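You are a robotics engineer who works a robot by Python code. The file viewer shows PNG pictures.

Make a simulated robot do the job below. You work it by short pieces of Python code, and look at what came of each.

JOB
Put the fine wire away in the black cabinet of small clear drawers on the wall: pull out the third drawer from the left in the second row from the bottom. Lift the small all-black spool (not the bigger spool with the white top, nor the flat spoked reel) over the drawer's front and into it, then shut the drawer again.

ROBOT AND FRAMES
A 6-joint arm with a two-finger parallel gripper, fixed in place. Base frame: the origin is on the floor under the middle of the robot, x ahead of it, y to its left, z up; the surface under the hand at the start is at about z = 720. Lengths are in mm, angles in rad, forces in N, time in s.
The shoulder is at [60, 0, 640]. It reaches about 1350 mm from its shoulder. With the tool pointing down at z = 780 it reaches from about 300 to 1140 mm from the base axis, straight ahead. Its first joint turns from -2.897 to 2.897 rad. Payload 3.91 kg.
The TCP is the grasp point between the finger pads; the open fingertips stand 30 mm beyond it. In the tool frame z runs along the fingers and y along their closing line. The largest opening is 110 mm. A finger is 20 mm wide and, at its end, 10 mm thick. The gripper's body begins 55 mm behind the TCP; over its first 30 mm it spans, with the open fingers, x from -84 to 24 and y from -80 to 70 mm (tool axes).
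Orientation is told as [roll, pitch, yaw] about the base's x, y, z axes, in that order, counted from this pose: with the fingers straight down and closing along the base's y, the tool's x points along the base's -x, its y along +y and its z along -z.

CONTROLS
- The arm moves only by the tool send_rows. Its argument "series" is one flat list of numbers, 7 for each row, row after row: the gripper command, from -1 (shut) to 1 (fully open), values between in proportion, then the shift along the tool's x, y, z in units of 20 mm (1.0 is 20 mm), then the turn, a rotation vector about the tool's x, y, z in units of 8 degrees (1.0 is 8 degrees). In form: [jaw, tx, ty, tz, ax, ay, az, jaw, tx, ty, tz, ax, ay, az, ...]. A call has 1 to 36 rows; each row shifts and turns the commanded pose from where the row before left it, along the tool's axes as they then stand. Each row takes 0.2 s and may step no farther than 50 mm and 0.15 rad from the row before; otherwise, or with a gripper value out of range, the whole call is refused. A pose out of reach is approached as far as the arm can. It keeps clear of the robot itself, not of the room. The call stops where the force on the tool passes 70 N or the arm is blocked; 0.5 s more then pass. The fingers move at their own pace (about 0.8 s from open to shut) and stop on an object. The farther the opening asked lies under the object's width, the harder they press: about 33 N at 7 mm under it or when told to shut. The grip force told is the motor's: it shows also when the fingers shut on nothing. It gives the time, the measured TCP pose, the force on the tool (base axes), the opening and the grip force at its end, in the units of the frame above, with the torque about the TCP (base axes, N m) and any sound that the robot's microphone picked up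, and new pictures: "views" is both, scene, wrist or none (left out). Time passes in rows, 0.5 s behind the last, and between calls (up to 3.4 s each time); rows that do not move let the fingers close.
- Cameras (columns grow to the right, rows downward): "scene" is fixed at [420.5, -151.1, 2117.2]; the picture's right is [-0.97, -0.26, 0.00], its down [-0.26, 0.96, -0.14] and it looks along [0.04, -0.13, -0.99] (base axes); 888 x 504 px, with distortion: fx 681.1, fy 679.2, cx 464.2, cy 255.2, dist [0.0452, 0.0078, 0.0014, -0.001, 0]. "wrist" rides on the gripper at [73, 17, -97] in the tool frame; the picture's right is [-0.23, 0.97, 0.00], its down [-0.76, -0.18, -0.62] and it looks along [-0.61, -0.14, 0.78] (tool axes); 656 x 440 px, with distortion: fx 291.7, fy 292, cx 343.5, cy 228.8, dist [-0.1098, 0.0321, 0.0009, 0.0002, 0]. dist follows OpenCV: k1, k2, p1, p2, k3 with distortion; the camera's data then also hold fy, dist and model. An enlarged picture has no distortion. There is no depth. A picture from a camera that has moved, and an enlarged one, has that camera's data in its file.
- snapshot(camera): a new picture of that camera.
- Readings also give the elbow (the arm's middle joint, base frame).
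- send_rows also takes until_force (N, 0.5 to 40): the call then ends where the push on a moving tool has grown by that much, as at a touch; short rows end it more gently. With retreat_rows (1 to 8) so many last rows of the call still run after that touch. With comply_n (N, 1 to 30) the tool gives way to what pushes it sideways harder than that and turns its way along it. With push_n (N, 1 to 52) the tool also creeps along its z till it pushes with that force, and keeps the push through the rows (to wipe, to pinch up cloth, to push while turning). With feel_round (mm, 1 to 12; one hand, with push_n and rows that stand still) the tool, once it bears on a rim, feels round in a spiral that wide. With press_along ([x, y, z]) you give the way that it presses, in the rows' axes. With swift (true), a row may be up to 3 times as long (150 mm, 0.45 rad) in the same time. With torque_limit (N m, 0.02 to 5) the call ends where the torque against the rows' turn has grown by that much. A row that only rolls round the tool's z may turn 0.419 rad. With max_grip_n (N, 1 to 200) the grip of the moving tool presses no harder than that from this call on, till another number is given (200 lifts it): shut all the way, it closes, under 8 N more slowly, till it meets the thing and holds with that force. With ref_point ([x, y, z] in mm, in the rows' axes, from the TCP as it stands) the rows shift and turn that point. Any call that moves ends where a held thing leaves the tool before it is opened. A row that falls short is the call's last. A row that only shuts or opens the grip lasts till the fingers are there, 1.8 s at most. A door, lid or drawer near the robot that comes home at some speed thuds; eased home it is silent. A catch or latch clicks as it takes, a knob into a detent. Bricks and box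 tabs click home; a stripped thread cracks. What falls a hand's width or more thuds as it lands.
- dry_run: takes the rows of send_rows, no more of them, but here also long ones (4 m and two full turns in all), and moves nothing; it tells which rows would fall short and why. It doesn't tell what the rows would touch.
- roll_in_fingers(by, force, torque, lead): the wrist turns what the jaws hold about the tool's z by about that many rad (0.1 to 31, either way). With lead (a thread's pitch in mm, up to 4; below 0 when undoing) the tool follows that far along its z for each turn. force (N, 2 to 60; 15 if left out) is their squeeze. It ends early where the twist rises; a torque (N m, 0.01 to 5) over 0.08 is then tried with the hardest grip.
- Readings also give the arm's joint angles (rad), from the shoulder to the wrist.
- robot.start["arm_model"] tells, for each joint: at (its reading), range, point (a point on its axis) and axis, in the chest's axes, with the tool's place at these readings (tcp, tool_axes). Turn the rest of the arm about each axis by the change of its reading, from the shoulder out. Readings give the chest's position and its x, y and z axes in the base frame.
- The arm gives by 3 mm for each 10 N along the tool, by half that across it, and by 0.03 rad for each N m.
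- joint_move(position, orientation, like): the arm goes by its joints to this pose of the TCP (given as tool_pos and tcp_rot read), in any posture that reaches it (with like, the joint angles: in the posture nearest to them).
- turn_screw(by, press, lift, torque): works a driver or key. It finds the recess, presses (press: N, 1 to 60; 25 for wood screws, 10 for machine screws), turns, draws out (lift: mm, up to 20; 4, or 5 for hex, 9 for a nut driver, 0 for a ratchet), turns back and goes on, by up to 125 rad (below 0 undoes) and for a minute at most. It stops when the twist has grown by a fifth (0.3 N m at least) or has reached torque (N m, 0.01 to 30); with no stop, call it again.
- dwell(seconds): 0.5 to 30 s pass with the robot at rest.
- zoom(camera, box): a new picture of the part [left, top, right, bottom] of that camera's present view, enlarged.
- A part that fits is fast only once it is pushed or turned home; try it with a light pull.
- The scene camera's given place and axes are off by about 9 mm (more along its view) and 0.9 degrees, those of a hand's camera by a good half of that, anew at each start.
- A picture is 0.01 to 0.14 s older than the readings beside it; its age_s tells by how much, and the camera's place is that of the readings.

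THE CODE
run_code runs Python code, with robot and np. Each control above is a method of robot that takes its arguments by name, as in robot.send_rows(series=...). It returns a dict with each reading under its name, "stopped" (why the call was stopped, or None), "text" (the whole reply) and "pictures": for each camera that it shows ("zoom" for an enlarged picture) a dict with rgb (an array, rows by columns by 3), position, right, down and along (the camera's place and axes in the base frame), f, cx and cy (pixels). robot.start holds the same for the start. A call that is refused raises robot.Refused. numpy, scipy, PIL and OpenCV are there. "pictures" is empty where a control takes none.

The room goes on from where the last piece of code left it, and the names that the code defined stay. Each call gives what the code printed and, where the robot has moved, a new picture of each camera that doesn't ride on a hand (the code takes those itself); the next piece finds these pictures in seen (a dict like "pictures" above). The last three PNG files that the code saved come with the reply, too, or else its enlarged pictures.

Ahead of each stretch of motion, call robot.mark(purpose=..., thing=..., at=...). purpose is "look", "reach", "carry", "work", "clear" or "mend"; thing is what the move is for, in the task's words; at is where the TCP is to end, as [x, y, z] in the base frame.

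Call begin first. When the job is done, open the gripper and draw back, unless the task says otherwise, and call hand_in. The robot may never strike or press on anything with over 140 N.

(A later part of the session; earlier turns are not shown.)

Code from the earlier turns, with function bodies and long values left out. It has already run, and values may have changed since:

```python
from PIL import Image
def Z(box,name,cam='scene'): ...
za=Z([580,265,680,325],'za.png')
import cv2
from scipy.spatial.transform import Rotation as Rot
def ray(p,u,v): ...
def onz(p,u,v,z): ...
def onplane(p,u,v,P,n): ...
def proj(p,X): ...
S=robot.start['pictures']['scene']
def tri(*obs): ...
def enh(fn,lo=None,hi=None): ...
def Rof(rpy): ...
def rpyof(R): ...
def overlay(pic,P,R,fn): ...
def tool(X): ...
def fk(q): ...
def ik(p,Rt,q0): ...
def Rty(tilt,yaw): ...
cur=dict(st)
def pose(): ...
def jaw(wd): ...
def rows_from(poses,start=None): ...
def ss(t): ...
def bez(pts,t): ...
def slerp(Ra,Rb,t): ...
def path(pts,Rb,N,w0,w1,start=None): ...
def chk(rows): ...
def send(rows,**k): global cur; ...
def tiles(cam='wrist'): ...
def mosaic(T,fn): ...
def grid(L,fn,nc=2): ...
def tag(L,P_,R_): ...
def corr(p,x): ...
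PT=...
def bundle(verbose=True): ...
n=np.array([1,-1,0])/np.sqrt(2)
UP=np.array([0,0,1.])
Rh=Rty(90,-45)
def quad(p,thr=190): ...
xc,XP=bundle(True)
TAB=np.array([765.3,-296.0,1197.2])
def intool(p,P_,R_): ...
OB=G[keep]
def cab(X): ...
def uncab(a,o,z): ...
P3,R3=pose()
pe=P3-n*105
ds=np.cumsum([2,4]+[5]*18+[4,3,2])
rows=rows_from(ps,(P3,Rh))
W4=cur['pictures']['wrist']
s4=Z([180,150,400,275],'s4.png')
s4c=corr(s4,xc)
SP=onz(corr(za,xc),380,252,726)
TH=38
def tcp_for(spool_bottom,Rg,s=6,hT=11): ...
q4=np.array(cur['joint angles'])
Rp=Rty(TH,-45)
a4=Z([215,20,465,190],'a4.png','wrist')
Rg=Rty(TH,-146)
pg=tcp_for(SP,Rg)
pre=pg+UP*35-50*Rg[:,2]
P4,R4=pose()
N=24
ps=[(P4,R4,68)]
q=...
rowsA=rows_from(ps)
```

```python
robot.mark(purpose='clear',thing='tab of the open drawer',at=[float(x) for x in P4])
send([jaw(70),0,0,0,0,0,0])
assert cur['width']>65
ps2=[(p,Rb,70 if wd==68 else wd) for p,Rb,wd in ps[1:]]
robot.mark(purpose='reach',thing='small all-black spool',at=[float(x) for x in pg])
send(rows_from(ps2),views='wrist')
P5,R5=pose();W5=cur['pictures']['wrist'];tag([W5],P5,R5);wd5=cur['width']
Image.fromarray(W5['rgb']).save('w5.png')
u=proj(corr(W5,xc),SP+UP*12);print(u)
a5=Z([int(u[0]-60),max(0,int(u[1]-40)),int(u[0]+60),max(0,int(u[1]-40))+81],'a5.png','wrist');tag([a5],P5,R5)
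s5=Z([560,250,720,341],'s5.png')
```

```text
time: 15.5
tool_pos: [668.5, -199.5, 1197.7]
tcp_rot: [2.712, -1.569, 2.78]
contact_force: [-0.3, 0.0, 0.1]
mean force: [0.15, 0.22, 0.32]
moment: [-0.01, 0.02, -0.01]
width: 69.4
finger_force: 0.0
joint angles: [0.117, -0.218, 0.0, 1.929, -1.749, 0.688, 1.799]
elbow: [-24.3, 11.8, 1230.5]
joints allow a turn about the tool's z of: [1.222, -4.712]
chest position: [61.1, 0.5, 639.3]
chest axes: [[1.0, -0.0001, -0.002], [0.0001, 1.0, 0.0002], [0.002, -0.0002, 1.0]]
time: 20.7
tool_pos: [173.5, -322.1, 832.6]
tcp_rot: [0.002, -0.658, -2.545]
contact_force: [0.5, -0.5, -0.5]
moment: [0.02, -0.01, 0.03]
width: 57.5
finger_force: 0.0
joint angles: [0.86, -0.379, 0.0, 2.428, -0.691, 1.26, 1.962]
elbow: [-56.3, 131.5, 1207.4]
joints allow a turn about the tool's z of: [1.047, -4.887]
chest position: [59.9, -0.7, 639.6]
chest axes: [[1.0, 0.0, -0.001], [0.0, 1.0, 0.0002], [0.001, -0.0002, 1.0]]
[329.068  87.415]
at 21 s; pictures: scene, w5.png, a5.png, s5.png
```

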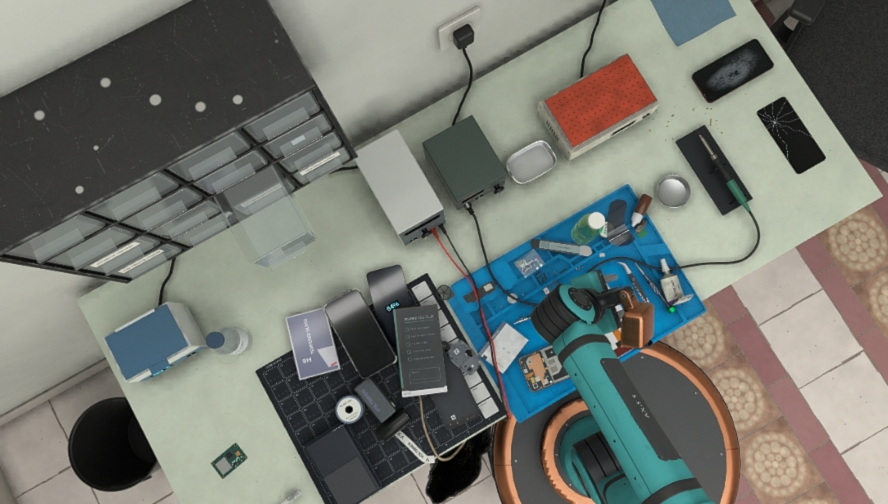

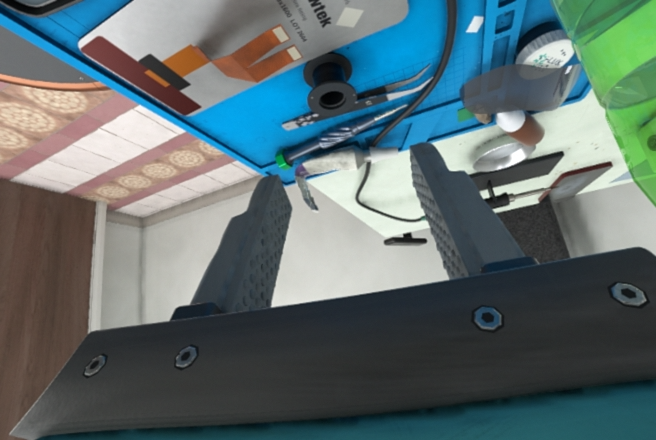

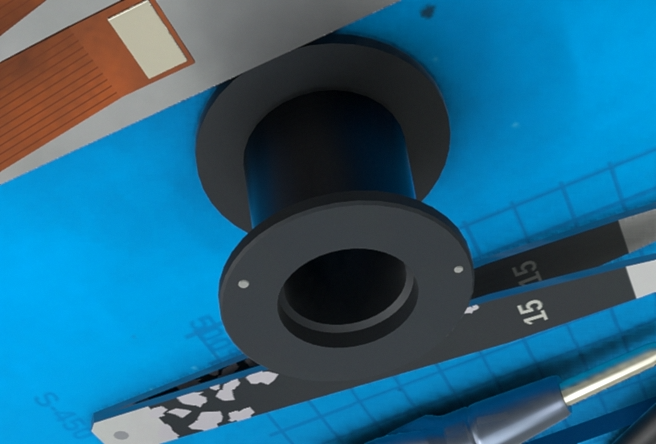

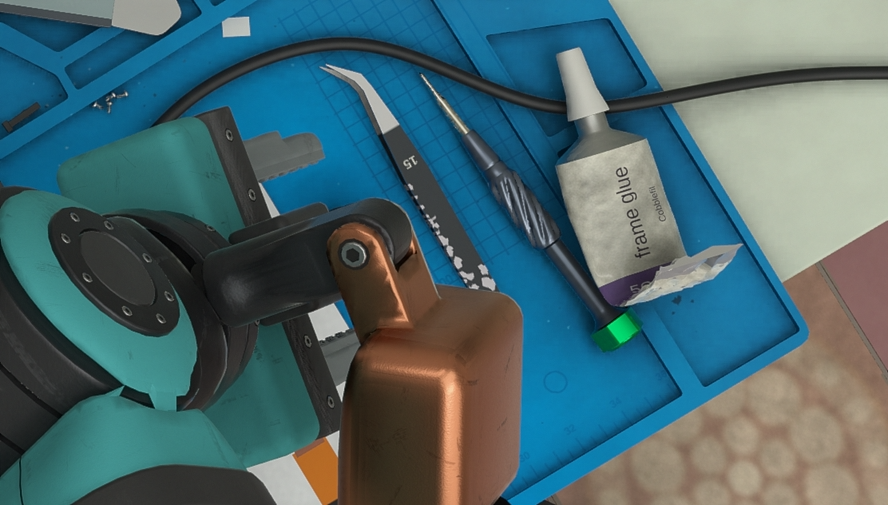

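```python
PT['d1']=[(za,381,191),(a5,458,269)];PT['d2']=[(za,392,297),(a5,243,284)];PT['twh']=[(za,614,357),(a5,121,435)];PT['spot']=[(za,304,209),(a5,428,11)]
for k in ('d1','d2','twh','spot'): print(k,tri(*[(corr(p,xc),u,v) for p,u,v in PT[k]]))
xc5,XP5=bundle(False)
for k in ('d1','d2','twh','spot','cTL','cTR','mat'): print(k,XP5[k],XP.get(k))
top=(XP5['d1']+XP5['d2'])/2
ct=onz(corr(za,xc5),403.5,244,top[2]);print('top centre',ct)
im=a5['rgb'].copy()
for dz,c in ((0,(255,0,0)),(-25,(0,255,0))):
    for t in np.linspace(0,6.28,60):
        cv2.circle(im,tuple(int(x) for x in proj(corr(a5,xc5),ct+[15*np.cos(t),15*np.sin(t),dz])),1,c,-1)
Image.fromarray(im).save('ov.png')
print('bottle',onz(corr(S,xc5),584,234,724))
b5=Z([170,0,470,200],'b5.png','wrist');tag([b5],P5,R5)
```

```text
d1 (array([ 144.308, -354.791,  747.374]), [0.15, 0.15])
d2 (array([ 136.023, -330.709,  747.428]), [0.35, 0.35])
twh (array([  76.285, -332.7  ,  726.874]), [0.22, 0.22])
spot (array([ 157.177, -348.761,  725.074]), [0.06, 0.06])
[-1.288  1.765 11.256 -0.01   0.003  0.006 11.367 -5.296 -8.933 -0.003 -0.008  0.005  9.91  30.134  1.032] 20.094332219805736
d1 [ 144.148 -355.121  747.112] None
d2 [ 135.925 -331.1    747.235] None
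twh [  76.17  -333.001  726.735] None
spot [ 156.976 -349.051  724.726] None
cTL [ 788.451 -273.538 1147.614] [ 788.404 -273.487 1147.616]
cTR [ 742.6   -319.09  1147.388] [ 742.546 -319.014 1147.381]
mat [818.782  -3.164 725.599] [818.676  -3.077 726.068]
top centre [ 136.082 -343.994  747.173]
bottle [ 241.79  -447.639  724.   ]
at 21 s; pictures: ov.png, b5.png
```

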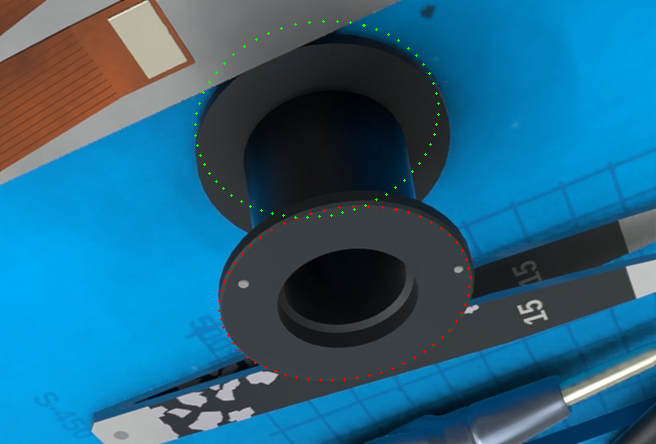

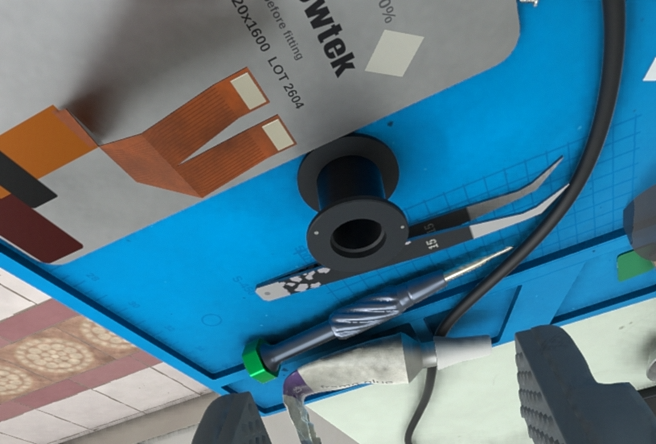

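```python
xc=xc5
SP=np.array([136.3,-343.8,724.8]);pg=tcp_for(SP,Rg,6,11)
robot.mark(purpose='reach',thing='small all-black spool',at=[float(x) for x in pg])
ps=path([pg+UP*25-12*Rg[:,2],pg],Rg,8,58,52)+[(pg,Rg,52)]
rows=rows_from(ps);chk(rows)
send(rows,views='wrist')
P6,R6=pose();W6=cur['pictures']['wrist'];tag([W6],P6,R6)
print(pg,P6-pg)
a6=Z([240,90,460,240],'a6.png','wrist');tag([a6],P6,R6)
im=a6['rgb'].copy()
for dz,c in ((0,(255,0,0)),(-22.4,(0,255,0))):
    for t in np.linspace(0,6.28,60):
        cv2.circle(im,tuple(int(x) for x in proj(corr(a6,xc),ct+[15*np.cos(t),15*np.sin(t),dz])),1,c,-1)
Image.fromarray(im).save('a6.png')
```

```text
rows 9 max step 14.907526305699914 max turn 0.0012881093716976
time: 23.1
tool_pos: [145.6, -337.7, 760.3]
tcp_rot: [-0.002, -0.659, -2.542]
contact_force: [-0.3, -0.1, -0.1]
moment: [-0.03, 0.01, 0.01]
width: 51.4
finger_force: 0.1
joint angles: [0.953, -0.309, 0.0, 2.531, -0.764, 1.082, 2.019]
elbow: [-19.6, 107.4, 1219.5]
joints allow a turn about the tool's z of: [0.873, -4.887]
chest position: [59.9, -0.8, 639.6]
chest axes: [[1.0, 0.0, -0.0011], [0.0, 1.0, 0.0003], [0.0011, -0.0003, 1.0]]
[ 146.638 -336.827  759.44 ] [-1.038 -0.873  0.86 ]
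at 23 s; pictures: scene, a6.png
```

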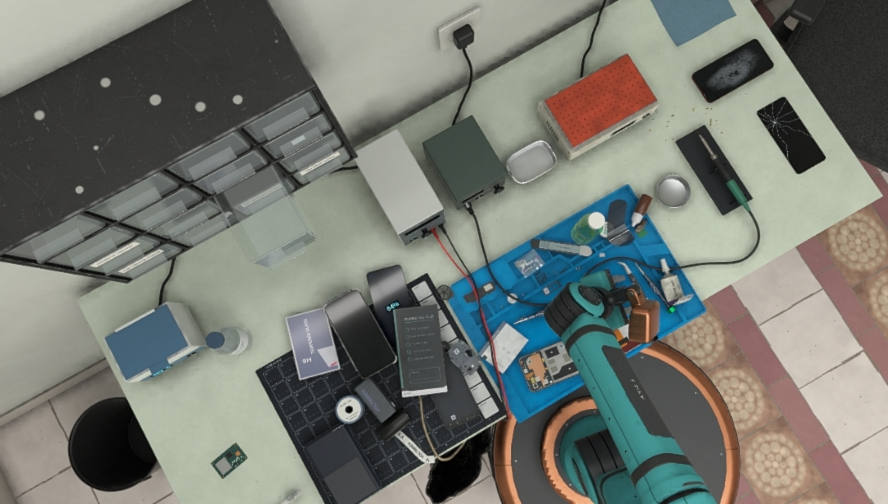

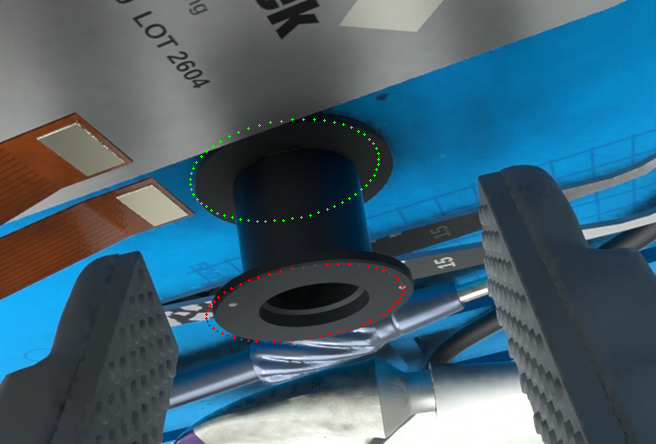

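```python
send([-1,0,0,0,0,0,0],views='wrist',max_grip_n=16)
P7,R7=pose()
a7=Z([240,90,460,240],'a7.png','wrist');tag([a7],P7,R7)
s7=Z([180,150,400,275],'s7.png')
print(R7.T@(ct-P7))
```

```text
time: 24.6
tool_pos: [148.0, -337.3, 761.1]
tcp_rot: [-0.004, -0.665, -2.544]
contact_force: [0.4, -1.1, -0.5]
mean force: [-0.02, 0.19, 0.02]
moment: [0.01, 0.03, -0.02]
width: 29.5
finger_force: 16.9
joint angles: [0.948, -0.305, 0.0, 2.531, -0.77, 1.087, 2.028]
elbow: [-19.8, 109.3, 1217.0]
joints allow a turn about the tool's z of: [0.873, -4.887]
chest position: [59.9, -0.8, 639.6]
chest axes: [[1.0, 0.0, -0.0011], [0.0, 1.0, 0.0003], [0.0011, -0.0003, 1.0]]
[-2.123 -1.095 19.367]
at 25 s; pictures: scene, a7.png, s7.png
```

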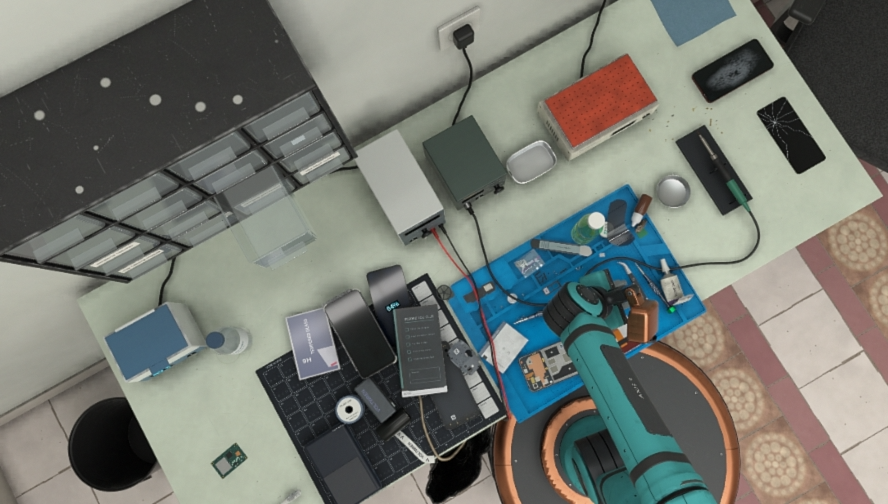

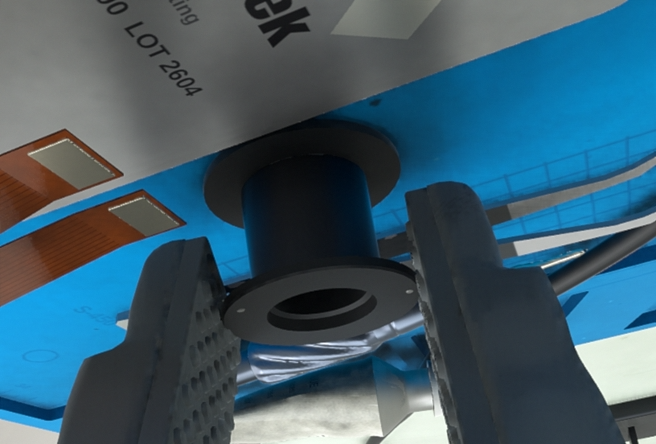

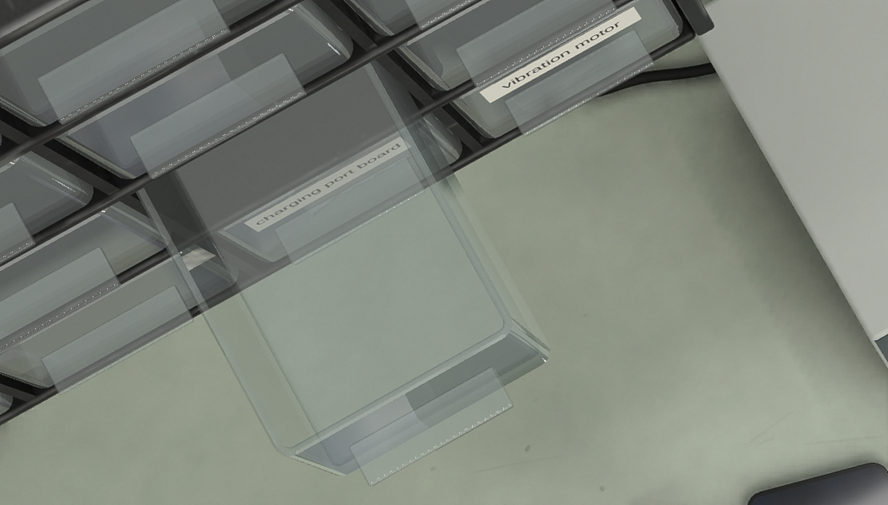

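```python
s7c=corr(s7,xc)
for uv in [(300,445),(400,386),(500,329),(215,340),(260,420),(440,190),(495,290)]: print('rim',cab(onz(s7c,*uv,1223.5)))
for uv in [(350,447),(492,368),(372,485),(513,405)]: print('tab',cab(onz(s7c,*uv,1198.7)))
SB=Rg.T@(SP-pg)+Rg.T@np.array([0,0,-1.]);print(SB)
Rp=Rty(TH,-45)
Pc=(P6+P7+pg)/3
s0=Pc+Rg@SB; e0=uncab(0,78,1248)
ctrl=[s0,s0+UP*260,uncab(10,290,1335),e0]
tt=np.linspace(0,1,400);cv=np.array([bez(ctrl,t) for t in tt]);al=np.r_[0,np.cumsum(np.linalg.norm(np.diff(cv,axis=0),axis=1))]
v=np.array([.1,.3,.55,.8]+[1]*16+[.85,.65,.45,.25,.1]);sv=np.cumsum(v)/v.sum();print(al[-1])
ps=[]
for s_ in sv:
    t=np.interp(s_*al[-1],al,tt);Rb=slerp(Rg,Rp,ss((s_-.05)/.87));ps.append((bez(ctrl,t)-Rb@SB,Rb,0))
q=np.array(cur['joint angles'])
for p,Rb,_ in ps:
    q=ik(p,Rb,q);ob=p+OB[::20]@Rb.T;print(p+Rb@SB,cab(p+Rb@SB),round((-(ob-TAB)@n).min()),q)
rowsB=rows_from(ps,(Pc,Rg));chk(rowsB);print(robot.dry_run(series=rowsB)['text'])
```

```text
rim [ -36.511  102.684 1223.5  ]
rim [   1.648  101.929 1223.5  ]
rim [  39.686  101.767 1223.5  ]
rim [ -44.647   56.961 1223.5  ]
rim [ -44.146   88.522 1223.5  ]
rim [  44.726   49.74  1223.5  ]
rim [  44.527   89.246 1223.5  ]
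tab [ -27.232  105.166 1198.7  ]
tab [  27.755  105.559 1198.7  ]
tab [ -26.849  120.51  1198.7  ]
tab [  27.899  120.48  1198.7  ]
[12.116  0.    35.762]
881.1198303311184
[ 136.447 -344.225  729.034] [478.766 410.565 729.034] 397 [ 0.951 -0.31   0.     2.525 -0.766  1.092  2.021]
[ 137.025 -343.887  742.199] [478.119 410.397 742.199] 396 [ 0.949 -0.326  0.     2.508 -0.754  1.117  1.997]
[ 139.74  -342.314  766.155] [475.087 409.589 766.155] 396 [ 0.94  -0.352  0.     2.476 -0.733  1.165  1.96 ]
[ 146.992 -338.194  800.286] [467.045 407.374 800.286] 394 [ 0.914 -0.384  0.     2.429 -0.709  1.234  1.915]
[ 160.473 -330.741  841.418] [452.243 403.112 841.418] 390 [ 0.867 -0.42   0.     2.372 -0.689  1.309  1.858]
[ 177.748 -321.493  880.736] [433.488 397.435 880.736] 386 [ 0.806 -0.449  0.     2.316 -0.678  1.371  1.797]
[ 197.983 -311.033  918.307] [411.784 390.524 918.307] 381 [ 0.737 -0.473  0.     2.26  -0.672  1.419  1.73 ]
[ 220.613 -299.775  954.248] [387.821 382.483 954.248] 375 [ 0.662 -0.49   0.     2.204 -0.668  1.454  1.655]
[ 245.259 -288.024  988.676] [362.085 373.364 988.676] 368 [ 0.586 -0.5    0.     2.147 -0.665  1.475  1.573]
[ 271.666 -276.023 1021.683] [ 334.926  363.178 1021.683] 359 [ 0.513 -0.503  0.     2.089 -0.66   1.483  1.483]
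[ 299.668 -263.975 1053.332] [ 306.606  351.896 1053.332] 350 [ 0.446 -0.499  0.     2.029 -0.65   1.479  1.385]
[ 329.166 -252.074 1083.65 ] [ 277.333  339.454 1083.65 ] 339 [ 0.387 -0.488  0.     1.967 -0.634  1.464  1.28 ]
[ 360.11  -240.512 1112.628] [ 247.276  325.749 1112.628] 327 [ 0.339 -0.469  0.     1.902 -0.609  1.442  1.17 ]
[ 392.5   -229.505 1140.207] [ 216.59   310.628 1140.207] 311 [ 0.302 -0.443  0.     1.835 -0.576  1.416  1.056]
[ 426.377 -219.316 1166.272] [ 185.431  293.879 1166.272] 288 [ 0.274 -0.409  0.     1.765 -0.535  1.389  0.943]
[ 461.824 -210.287 1190.615] [ 153.981  275.198 1190.615] 264 [ 0.253 -0.368  0.     1.691 -0.49   1.367  0.836]
[ 498.965 -202.897 1212.889] [ 122.493  254.161 1212.889] 238 [ 0.238 -0.318  0.     1.613 -0.445  1.35   0.738]
[ 537.943 -197.868 1232.51 ] [  91.376  230.155 1232.51 ] 210 [ 0.227 -0.261  0.     1.531 -0.404  1.341  0.657]
[ 578.823 -196.343 1248.459] [  61.391  202.328 1248.459] 179 [ 0.219 -0.195  0.     1.446 -0.372  1.338  0.596]
[ 621.242 -200.154 1258.945] [  34.091  169.638 1258.945] 145 [ 0.217 -0.124  0.     1.361 -0.352  1.339  0.558]
[ 657.215 -209.489 1261.471] [  15.255  137.6   1261.471] 112 [ 0.222 -0.061  0.     1.294 -0.345  1.339  0.545]
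[ 682.974 -221.249 1258.254] [   5.356  111.07  1258.254] 86 [ 0.232 -0.016  0.     1.253 -0.339  1.331  0.536]
[ 699.001 -231.668 1253.279] [   1.39    92.37  1253.279] 67 [ 0.244  0.012  0.     1.233 -0.334  1.321  0.528]
[ 707.086 -238.139 1249.624] [   0.249   82.077 1249.624] 57 [ 0.252  0.025  0.     1.225 -0.33   1.313  0.523]
[ 710.146 -240.846 1248.   ] [   0.   78. 1248.] 53 [ 0.255  0.031  0.     1.222 -0.328  1.31   0.521]
rows 25 max step 43.90312274175911 max turn 0.15097079708232394
every row is in reach
at 25 s; pictures: scene
```

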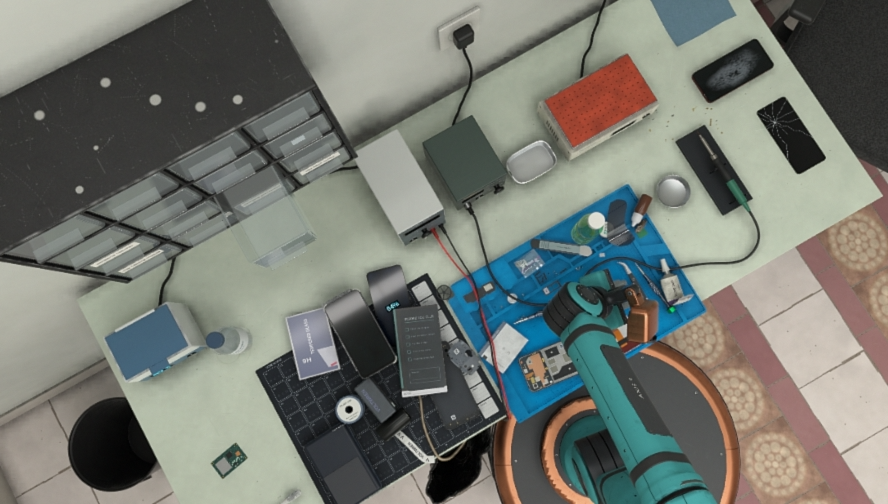

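```python
v=np.array([.1,.3,.55,.8]+[1]*18+[.85,.65,.45,.25,.1]);sv=np.cumsum(v)/v.sum()
ps=[]
for s_ in sv:
    t=np.interp(s_*al[-1],al,tt);Rb=slerp(Rg,Rp,ss((s_-.05)/.87));ps.append((bez(ctrl,t)-Rb@SB,Rb,0))
rowsB=rows_from(ps,(Pc,Rg));chk(rowsB)
pf=uncab(0,52,1163)-Rp@SB
robot.mark(purpose='carry',thing='small all-black spool',at=[float(x) for x in pf])
send(rowsB,views='wrist')
P8,R8=pose();W8=cur['pictures']['wrist'];tag([W8],P8,R8);print(cab(P8+R8@SB),Rot.from_matrix(R8.T@Rp).as_rotvec())
Image.fromarray(W8['rgb']).save('w8.png')
a8=Z([240,90,460,240],'a8.png','wrist');b8=Z([150,0,530,257],'b8.png','wrist');tag([a8,b8],P8,R8)
s8=Z([130,120,410,280],'s8.png')
```

```text
rows 27 max step 39.927624010062594 max turn 0.13741531034943189
time: 30.8
tool_pos: [702.5, -231.7, 1281.9]
tcp_rot: [-0.003, -0.661, -0.789]
contact_force: [0.2, 0.9, -0.4]
moment: [0.0, 0.0, -0.03]
width: 29.7
finger_force: 16.8
joint angles: [0.251, 0.026, 0.0, 1.225, -0.333, 1.312, 0.529]
elbow: [120.8, -12.5, 1233.0]
joints allow a turn about the tool's z of: [2.443, -3.491]
chest position: [62.4, 0.6, 639.2]
chest axes: [[1.0, 0.0, -0.003], [0.0, 1.0, 0.0006], [0.003, -0.0006, 1.0]]
[  -0.909   77.483 1246.232] [-0.005 -0.002 -0.003]
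at 31 s; pictures: scene, a8.png, b8.png, s8.png
```

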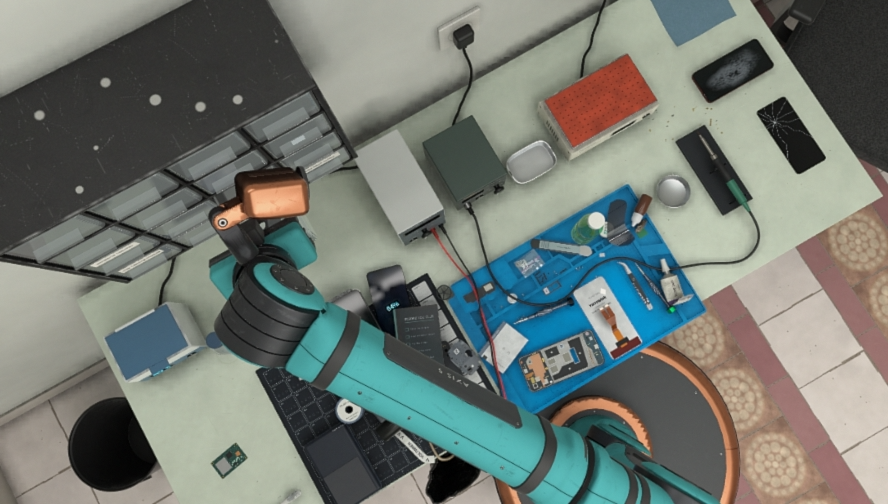

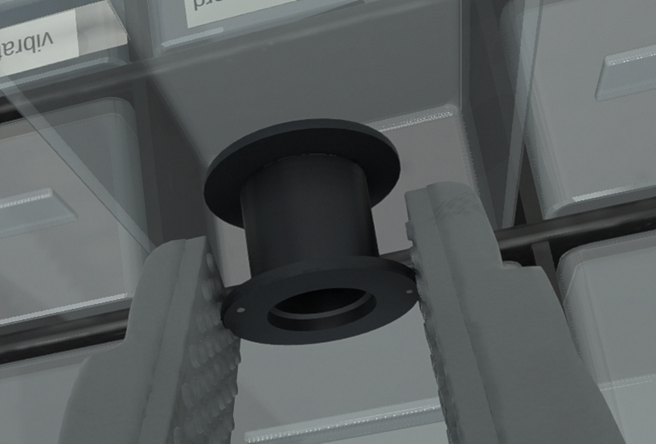

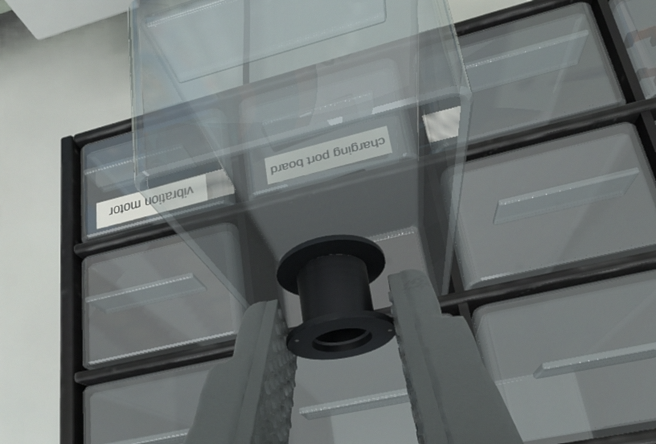

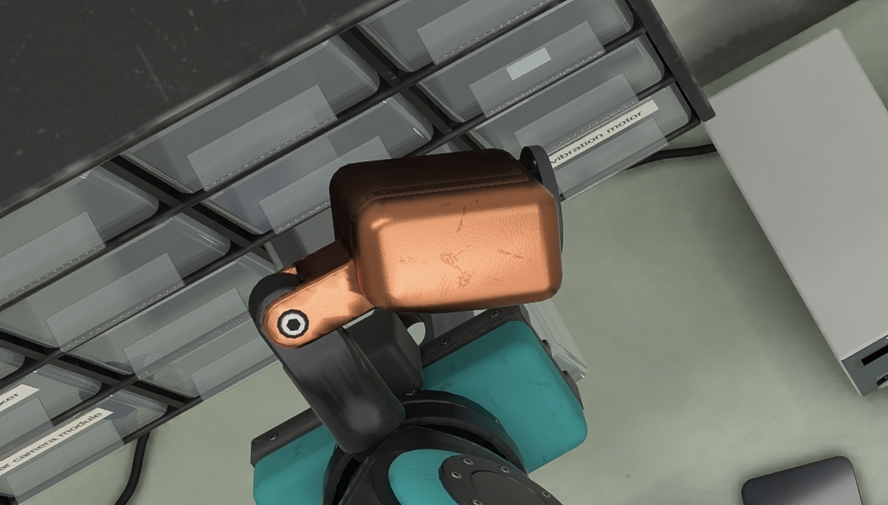

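```python
for z_ in (1390,1410,1430): print(cab(onz(corr(s8,xc),338,168,z_)))
for uv in [(150,22),(178,81),(386,21)]: print('tab',cab(onz(corr(b8,xc),*uv,1198.7)))
for uv in [(135,170),(245,305),(467,100),(445,285)]: print('rim',cab(onz(corr(b8,xc),*uv,1223.5)))
print(cab(tri((corr(b8,xc),178,81),(s7c,492,368))[0]),cab(tri((corr(b8,xc),386,21),(s7c,350,447))[0]))
print(proj(corr(b8,xc),XP5['cTL']),proj(corr(b8,xc),XP5['cTR']))
def clear(p,Rb):
    ob=p+OB[::5]@Rb.T
    e=Rb.T@(uncab(0,102,1224)-p); e2=Rb.T@(uncab(0,105.5,1224)-p)
    return dict(box=round((-(ob-TAB)@n).min()-15,1),rim_x=round(e[0],1),rim_z=round(e2[2],1))
s8_=P8+R8@SB
ctrl=[s8_,uncab(0,56,1222),uncab(0,51,1200),uncab(0,51,1170)]
for t in np.linspace(0,1,7): print(cab(bez(ctrl,t)),clear(bez(ctrl,t)-Rp@SB,Rp))
print(clear(uncab(0,51,1162)-Rp@SB,Rp))
```

```text
[  27.528   51.831 1390.   ]
[  30.94    59.883 1410.   ]
[  34.351   67.935 1430.   ]
tab [  25.047  119.686 1198.7  ]
tab [  26.458  104.492 1198.7  ]
tab [ -28.601  103.689 1198.7  ]
rim [  39.17   105.812 1223.5  ]
rim [  42.575   22.288 1223.5  ]
rim [ -43.481   99.536 1223.5  ]
rim [ -43.302   -0.673 1223.5  ]
[  27.101  104.862 1198.284] [ -27.624  105.523 1200.652]
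[391.124 149.394] [265.353 181.649]
[  -0.909   77.483 1246.232] {'box': np.float64(37.2), 'rim_x': np.float64(45.1), 'rim_z': np.float64(36.0)}
[  -0.526   68.062 1234.255] {'box': np.float64(27.8), 'rim_x': np.float64(45.2), 'rim_z': np.float64(20.8)}
[  -0.269   61.069 1222.365] {'box': np.float64(20.8), 'rim_x': np.float64(43.4), 'rim_z': np.float64(7.1)}
[  -0.114   56.185 1210.279] {'box': np.float64(15.9), 'rim_x': np.float64(39.8), 'rim_z': np.float64(-5.4)}
[  -0.034   53.092 1197.712] {'box': np.float64(12.8), 'rim_x': np.float64(34.5), 'rim_z': np.float64(-17.2)}
[  -0.004   51.47  1184.381] {'box': np.float64(11.2), 'rim_x': np.float64(27.5), 'rim_z': np.float64(-28.7)}
[  -0.   51. 1170.] {'box': np.float64(10.7), 'rim_x': np.float64(19.1), 'rim_z': np.float64(-40.3)}
{'box': np.float64(10.7), 'rim_x': np.float64(14.1), 'rim_z': np.float64(-46.6)}
at 31 s; pictures: none, as the robot has not moved
```

```python
pf=uncab(0,48.5,1162)-Rp@SB
robot.mark(purpose='carry',thing='small all-black spool',at=[float(x) for x in pf])
off=Rp@SB
ps=path([uncab(0,55,1222)-off,uncab(0,48.5,1202)-off,uncab(0,48.5,1172)-off],Rp,9,0,0)
rows=rows_from(ps);chk(rows)
send(rows)
P9,R9=pose();print(cab(P9+R9@SB))
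if cur['stopped'] is None and np.linalg.norm(cur['contact_force'])<3:
    ps=[(P9-UP*d,R9,0) for d in np.cumsum([2.5,2,1.5,1.5,1.2,1.2,1.2,1.2,1.2])]
    send(rows_from(ps),until_force=2.5,views='wrist')
P9,R9=pose();print(cab(P9+R9@SB))
a9=Z([240,90,460,240],'a9.png','wrist');b9=Z([0,0,656,440],'b9.png','wrist');tag([a9,b9],P9,R9)
s9=Z([130,120,410,280],'s9.png')
```

```text
rows 9 max step 12.554087467157597 max turn 0.001052512901668679
time: 33.0
tool_pos: [722.7, -252.2, 1208.1]
tcp_rot: [-0.002, -0.658, -0.78]
contact_force: [0.2, 0.1, -0.2]
moment: [-0.01, -0.03, 0.01]
width: 29.7
finger_force: 16.6
joint angles: [0.278, 0.024, 0.0, 1.372, -0.33, 1.168, 0.545]
elbow: [117.3, -16.9, 1233.7]
joints allow a turn about the tool's z of: [2.443, -3.491]
chest position: [62.5, 0.6, 639.2]
chest axes: [[1.0, 0.0, -0.0031], [0.0, 1.0, 0.0006], [0.0031, -0.0006, 1.0]]
[  -0.843   48.81  1172.395]
time: 34.5
tool_pos: [722.5, -251.2, 1202.5]
tcp_rot: [-0.002, -0.658, -0.78]
contact_force: [1.4, 0.2, 1.8]
moment: [0.04, 0.0, -0.02]
width: 29.7
finger_force: 17.0
joint angles: [0.278, 0.023, 0.0, 1.384, -0.332, 1.157, 0.548]
elbow: [117.3, -16.9, 1233.7]
joints allow a turn about the tool's z of: [2.443, -3.491]
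chest position: [62.4, 0.6, 639.2]
chest axes: [[1.0, 0.0, -0.003], [0.0, 1.0, 0.0006], [0.003, -0.0006, 1.0]]
stopped in row 5: the force on the tool changed by as much as was asked; the commanded pose now lies on the row's line, as far along as the tool got
[  -1.409   49.659 1166.795]
at 35 s; pictures: scene, a9.png, b9.png, s9.png
```

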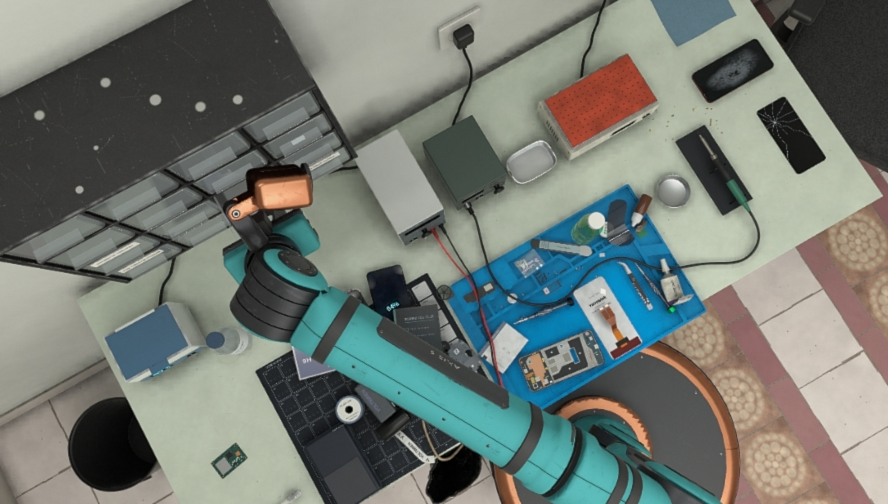

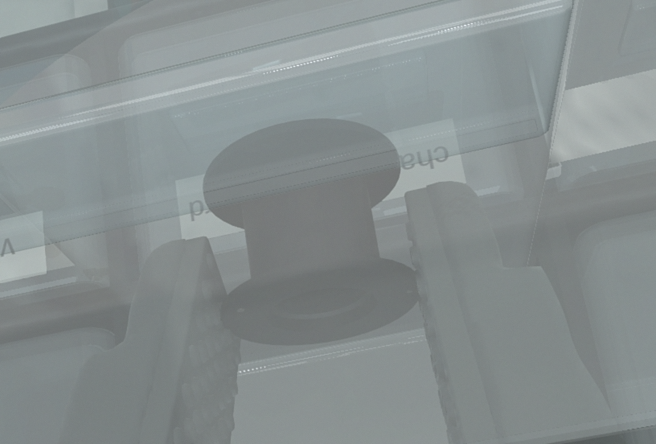

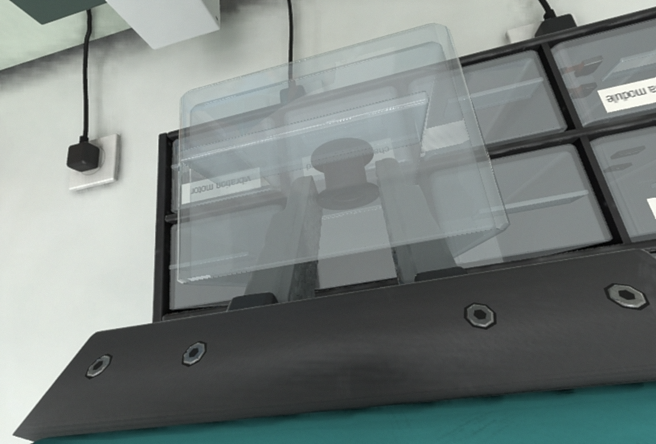

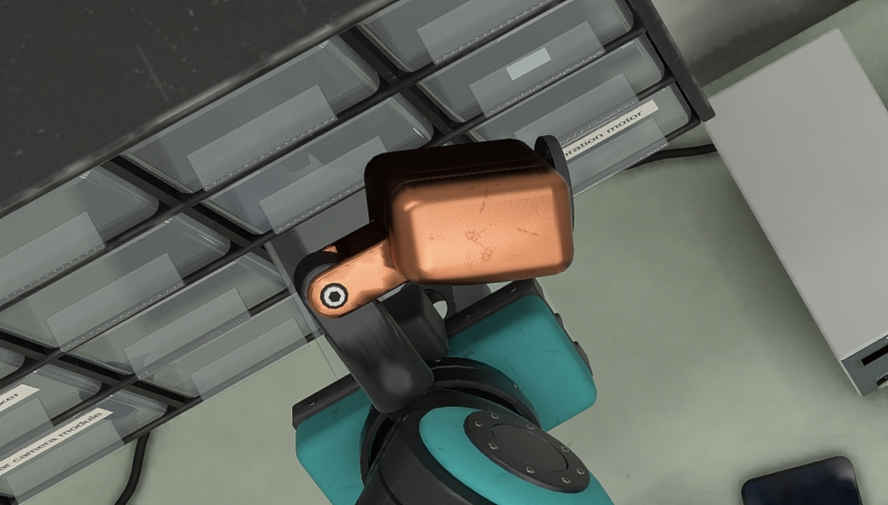

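```python
b9c=corr(b9,xc)
for nm,uv,o_ in [('bottom',(300,58),105),('inner',(300,78),103),('rim',(340,255),105),('tab edge',(330,114),120),('tab root',(422,151),105)]:
    X=onplane(b9c,*uv,TAB-n*o_,n);print(nm,cab(X),R9.T@(X-P9))
print(proj(corr(a9,xc),XP5['cBR']),proj(corr(a9,xc),XP5['vBL']),proj(corr(a9,xc),XP5['vTL']))
At=intool(a9,P9,R9)
o1,d1=ray(At,241,310);o2,d2=ray(At,408,291)
up_t=Rp.T@UP
for h_ in (20,21,22,23,24,25):
    X1=onplane(At,241,310,SB+up_t*h_,up_t);X2=onplane(At,408,291,SB+up_t*h_,up_t);print(h_,np.linalg.norm(X1-X2),np.linalg.norm(XP5['d1']-XP5['d2']))
```

```text
bottom [  -0.195  105.    1162.849] [58.32  -0.977  5.039]
inner [   1.06   103.    1167.749] [53.747 -2.247  2.384]
rim [  -3.615  105.    1222.603] [ 21.764   2.348 -42.235]
tab edge [  -8.375  120.    1195.587] [ 50.133   7.214 -30.026]
tab root [ -27.674  105.    1200.592] [ 35.122  26.443 -24.788]
[174.99  180.519] [ 41.014 210.12 ] [ 45.156 272.576]
20 25.686884752597596 25.390102445581583
21 25.114222862429493 25.390102445581583
22 24.54156097226139 25.390102445581583
23 23.96889908209329 25.390102445581583
24 23.396237191925184 25.390102445581583
25 22.82357530175709 25.390102445581583
at 35 s; pictures: none, as the robot has not moved
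```

```python
robot.mark(purpose='clear',thing='small all-black spool',at=[float(x) for x in P9])
send([jaw(43),0,0,0,0,0,0],views='wrist')
P10,R10=pose()
a10=Z([200,70,500,273],'a10.png','wrist');tag([a10],P10,R10)
from scipy.interpolate import CubicSpline
T0_=cab(P10+30*R10[:,2]);print(T0_)
Rq=Rty(80,-45)
wp=np.array([T0_,[0,56,1210],[0,84,1242],[0,118,1242],[0,135,1216],[0,129,1197]])
dl=np.r_[0,np.cumsum(np.linalg.norm(np.diff(wp,axis=0),axis=1))];cs=CubicSpline(dl/dl[-1],wp,bc_type='natural')
v=np.array([.3,.7]+[1]*9+[.8,.55,.3,.15]);sv=np.cumsum(v)/v.sum()
obs=np.array([uncab(0,o_,z_) for o_ in (102,105.5) for z_ in np.arange(1163,1224.1,1)]+[uncab(0,o_,1199) for o_ in range(105,121)])
def boxd(E,lo,hi): return np.linalg.norm(np.maximum(0,np.maximum(np.array(lo)-E,E-np.array(hi))),axis=1).min()
psC=[]
for s_ in sv:
    Rb=slerp(R10,Rq,ss((s_-.2)/.8));T=uncab(*cs(s_));p=T-30*Rb[:,2]
    wd=43 if s_<.4 else 20
    psC.append((p,Rb,wd));E=((obs-p)@Rb)[:,[0,2]]
    print(cs(s_),wd,'finger %.1f body %.1f cam %.1f'%(boxd(E,[-10,-55],[10,30]),boxd(E,[-24,-120],[24,-55]),boxd(E,[24,-130],[90,-70])),clear(p,Rb)['box'])
rowsC=rows_from(psC);chk(rowsC);print(robot.dry_run(series=rowsC)['text'])
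```

```text
time: 35.2
tool_pos: [722.2, -251.3, 1202.1]
tcp_rot: [0.007, -0.662, -0.786]
contact_force: [0.1, -0.3, 0.0]
mean force: [-0.06, 0.17, 0.48]
moment: [-0.02, -0.03, 0.01]
width: 42.4
finger_force: 0.1
joint angles: [0.279, 0.021, 0.0, 1.388, -0.326, 1.148, 0.55]
elbow: [115.5, -15.8, 1232.6]
joints allow a turn about the tool's z of: [2.443, -3.491]
chest position: [62.4, 0.6, 639.2]
chest axes: [[1.0, 0.0, -0.003], [0.0, 1.0, 0.0006], [0.003, -0.0006, 1.0]]
[  -1.33    43.643 1178.438]
[  -1.131   44.966 1182.278] 43 finger 9.3 body 14.9 cam 29.9 10.3
[  -0.685   48.137 1191.227] 43 finger 12.3 body 23.9 cam 38.9 13.5
[  -0.167   53.202 1203.947] 43 finger 16.2 body 37.4 cam 52.0 18.6
[   0.105   59.404 1216.498] 43 finger 18.7 body 51.0 cam 65.4 26.5
[   0.135   67.231 1228.2  ] 43 finger 18.9 body 63.3 cam 77.9 43.2
[   0.051   77.092 1237.821] 20 finger 17.3 body 74.4 cam 89.2 67.8
[  -0.02    89.367 1244.112] 20 finger 13.8 body 84.7 cam 99.7 98.7
[  -0.023  103.368 1245.972] 20 finger 13.8 body 94.7 cam 109.8 133.1
[  -0.001  117.07  1242.487] 20 finger 18.4 body 102.1 cam 115.7 166.6
[   0.006  128.291 1233.283] 20 finger 24.6 body 104.1 cam 119.0 193.6
[   0.002  134.5   1220.606] 20 finger 20.7 body 104.3 cam 119.5 211.2
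[  -0.001  134.218 1209.964] 20 finger 16.1 body 101.1 cam 117.2 215.7
[  -0.001  131.7   1202.807] 20 finger 12.2 body 97.2 cam 114.4 215.0
[  -0.     129.926 1198.934] 20 finger 9.8 body 94.8 cam 112.8 213.6
[   0.  129. 1197.] 20 finger 8.5 body 93.5 cam 112.0 212.7
rows 15 max step 17.359436224513203 max turn 0.11531722194882495
every row is in reach
at 35 s; pictures: scene, a10.png
```

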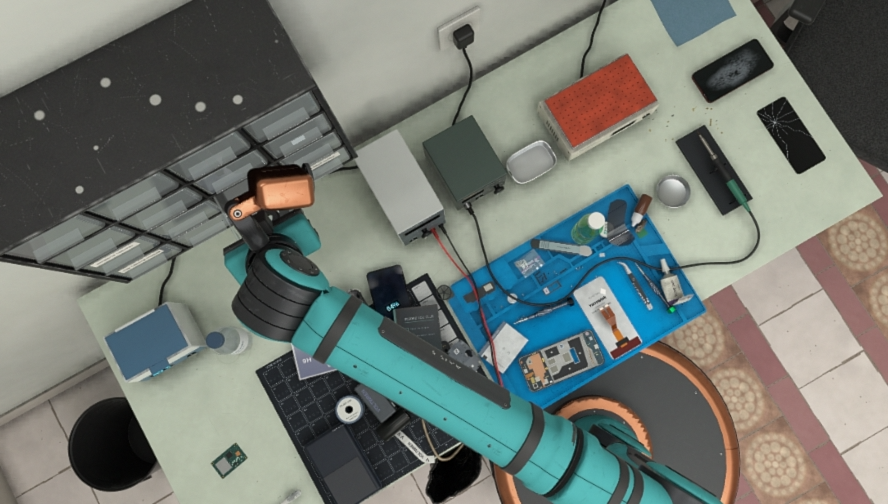

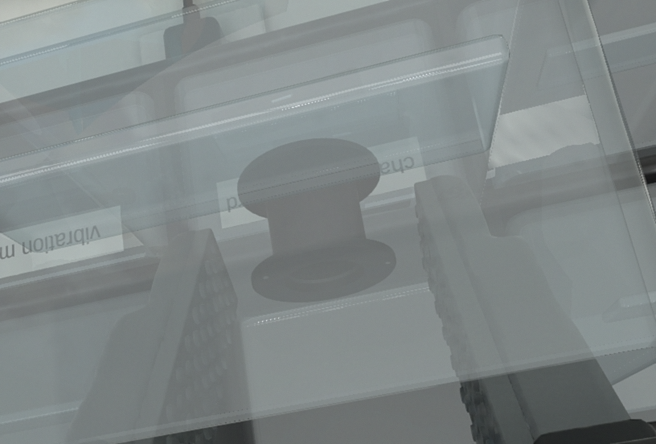

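```python
robot.mark(purpose='reach',thing='tab of the open drawer',at=[float(x) for x in psC[-1][0]])
send(rowsC,views='wrist')
P11,R11=pose();print(cab(P11+30*R11[:,2]))
a11=Z([190,20,490,223],'a11.png','wrist');tag([a11],P11,R11)
s11=Z([180,150,400,275],'s11.png')
print(proj(corr(a11,xc),uncab(28,120,1198)),proj(corr(a11,xc),uncab(-28,120,1198)))
```

```text
time: 38.6
tool_pos: [653.3, -184.0, 1203.4]
tcp_rot: [-0.024, -1.394, -0.76]
contact_force: [0.0, -0.4, -1.0]
moment: [-0.03, -0.05, -0.02]
width: 19.7
finger_force: 0.1
joint angles: [0.093, -0.246, 0.0, 1.876, -1.37, 0.698, 1.452]
elbow: [-37.8, 11.4, 1228.0]
joints allow a turn about the tool's z of: [1.571, -4.363]
chest position: [61.6, -0.6, 638.2]
chest axes: [[1.0, 0.0, -0.0019], [0.0, 1.0, 0.0002], [0.0019, -0.0002, 1.0]]
[  -0.03   128.859 1198.125]
[235.217 367.102] [458.799 320.044]
at 39 s; pictures: scene, a11.png, s11.png
```

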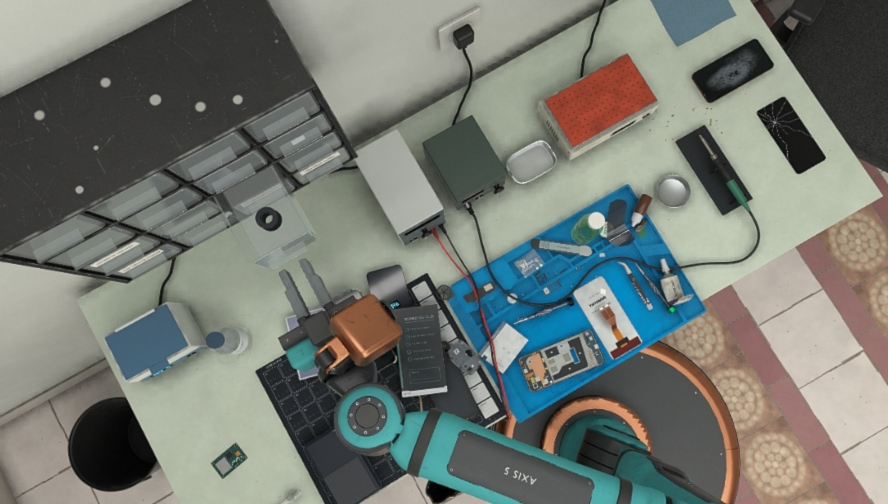

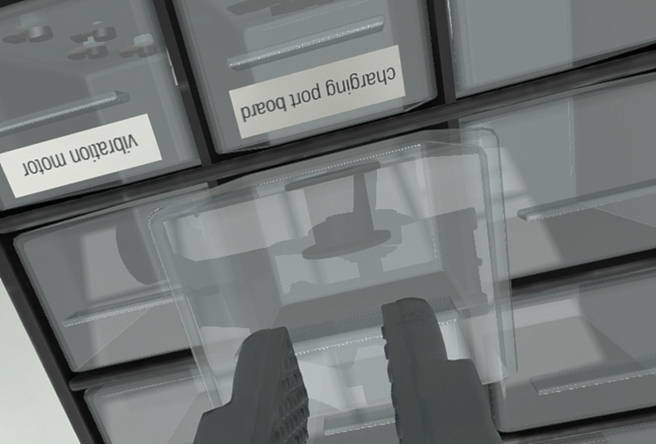

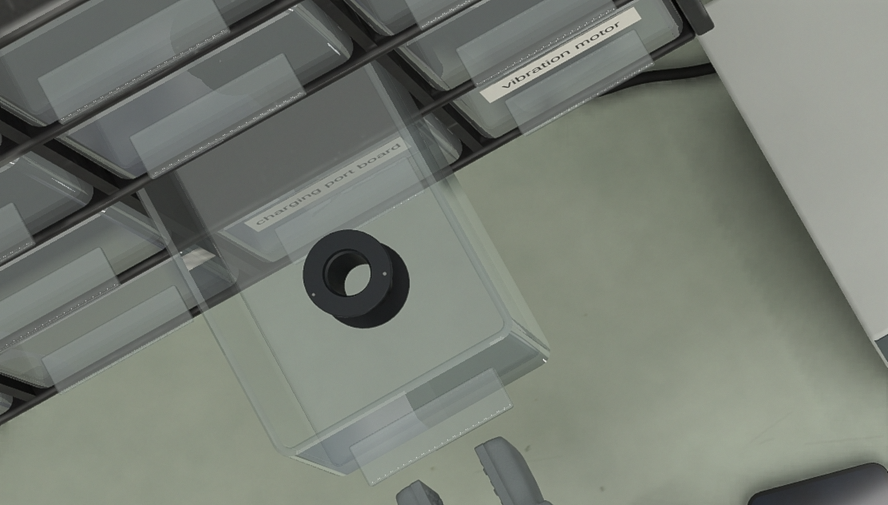

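```python
ds=np.cumsum([4]+[5]*20+[3.5,2.5,1.5,1.3,1.3,1.3,1.3,1.3,1.3]);print(ds[-1])
robot.mark(purpose='work',thing='shut the drawer',at=[float(x) for x in P11+n*114])
ps=[(P11+n*d-UP*0.7,R11,20) for d in ds]
rows=rows_from(ps);chk(rows)
send(rows,until_force=6,views='wrist')
P12,R12=pose();print(cab(P12+30*R12[:,2]))
a12=Z([150,40,530,297],'a12.png','wrist');tag([a12],P12,R12)
s12=Z([200,140,360,231],'s12.png')
```

```text
119.29999999999998
rows 30 max step 5.00000000000004 max turn 0.0
time: 44.9
tool_pos: [732.6, -263.3, 1202.2]
tcp_rot: [-0.024, -1.394, -0.76]
contact_force: [-0.4, 0.9, 0.3]
moment: [-0.02, -0.01, 0.0]
width: 19.5
finger_force: 0.1
joint angles: [0.225, -0.091, 0.0, 1.737, -1.361, 0.564, 1.429]
elbow: [50.1, 1.1, 1233.3]
joints allow a turn about the tool's z of: [1.571, -4.363]
chest position: [62.0, -0.8, 638.1]
chest axes: [[1.0, -0.0001, -0.0025], [0.0001, 1.0, 0.0004], [0.0025, -0.0004, 1.0]]
heard: click
stopped in row 29: the force on the tool changed by as much as was asked; the commanded pose now lies on the row's line, as far along as the tool got
[  -0.03    16.712 1196.925]
at 45 s; pictures: scene, a12.png, s12.png
```

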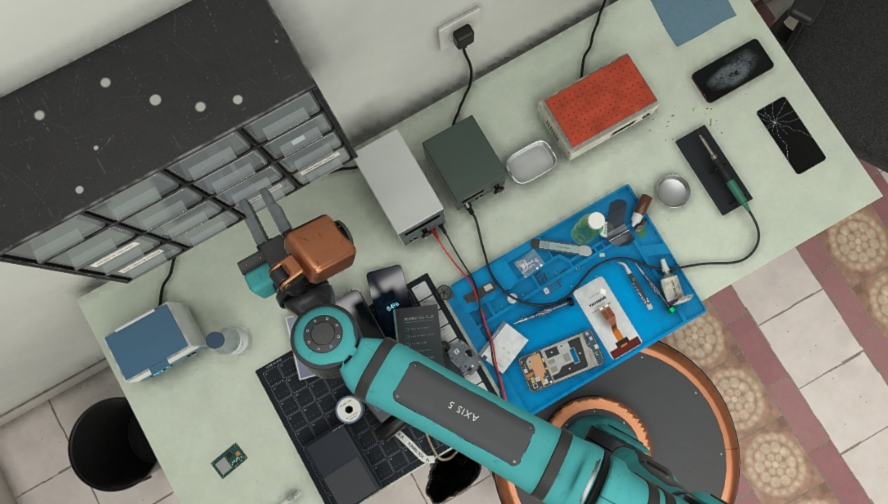

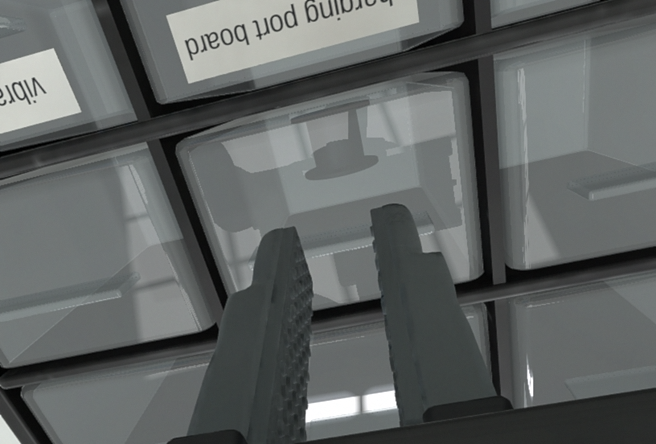

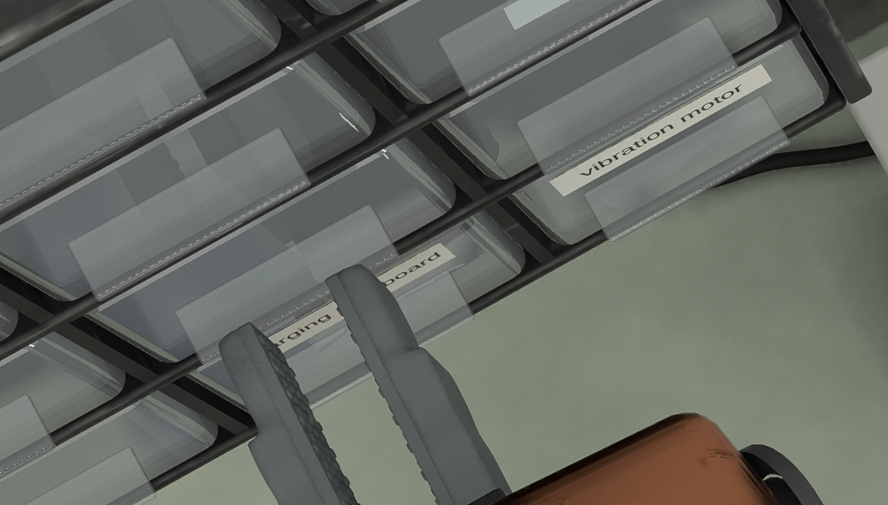

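```python
pe=P12-n*140
robot.mark(purpose='clear',thing='the shut drawer',at=[float(x) for x in pe])
ps=[(P12-n*140*ss(k/8),R12,20 if k<3 else 110) for k in range(1,9)]
rows=rows_from(ps);chk(rows)
send(rows,views='wrist')
a13=Z([230,20,450,169],'a13.png','wrist')
s13=Z([215,145,295,205],'s13.png');enh('s13.png',50,160)
Sn=robot.snapshot(camera='scene')['pictures']['scene']
d=np.abs(cv2.GaussianBlur(Sn['rgb'],(3,3),0).astype(int)-cv2.GaussianBlur(S['rgb'],(3,3),0).astype(int)).max(2)
Image.fromarray(np.clip(d*4,0,255).astype(np.uint8)).save('diff.png')
```

```text
rows 8 max step 25.703125000000036 max turn 0.0
time: 47.7
tool_pos: [633.9, -166.2, 1201.9]
tcp_rot: [-0.041, -1.399, -0.743]
contact_force: [-0.2, -0.1, 0.4]
moment: [0.0, 0.02, 0.01]
width: 110.0
finger_force: 0.0
joint angles: [0.054, -0.279, 0.0, 1.908, -1.381, 0.737, 1.461]
elbow: [-56.9, 4.5, 1223.6]
joints allow a turn about the tool's z of: [1.571, -4.363]
chest position: [61.5, -0.6, 638.2]
chest axes: [[1.0, 0.0, -0.0017], [0.0, 1.0, 0.0001], [0.0017, -0.0001, 1.0]]
at 48 s; pictures: scene, a13.png, s13.png, diff.png
```

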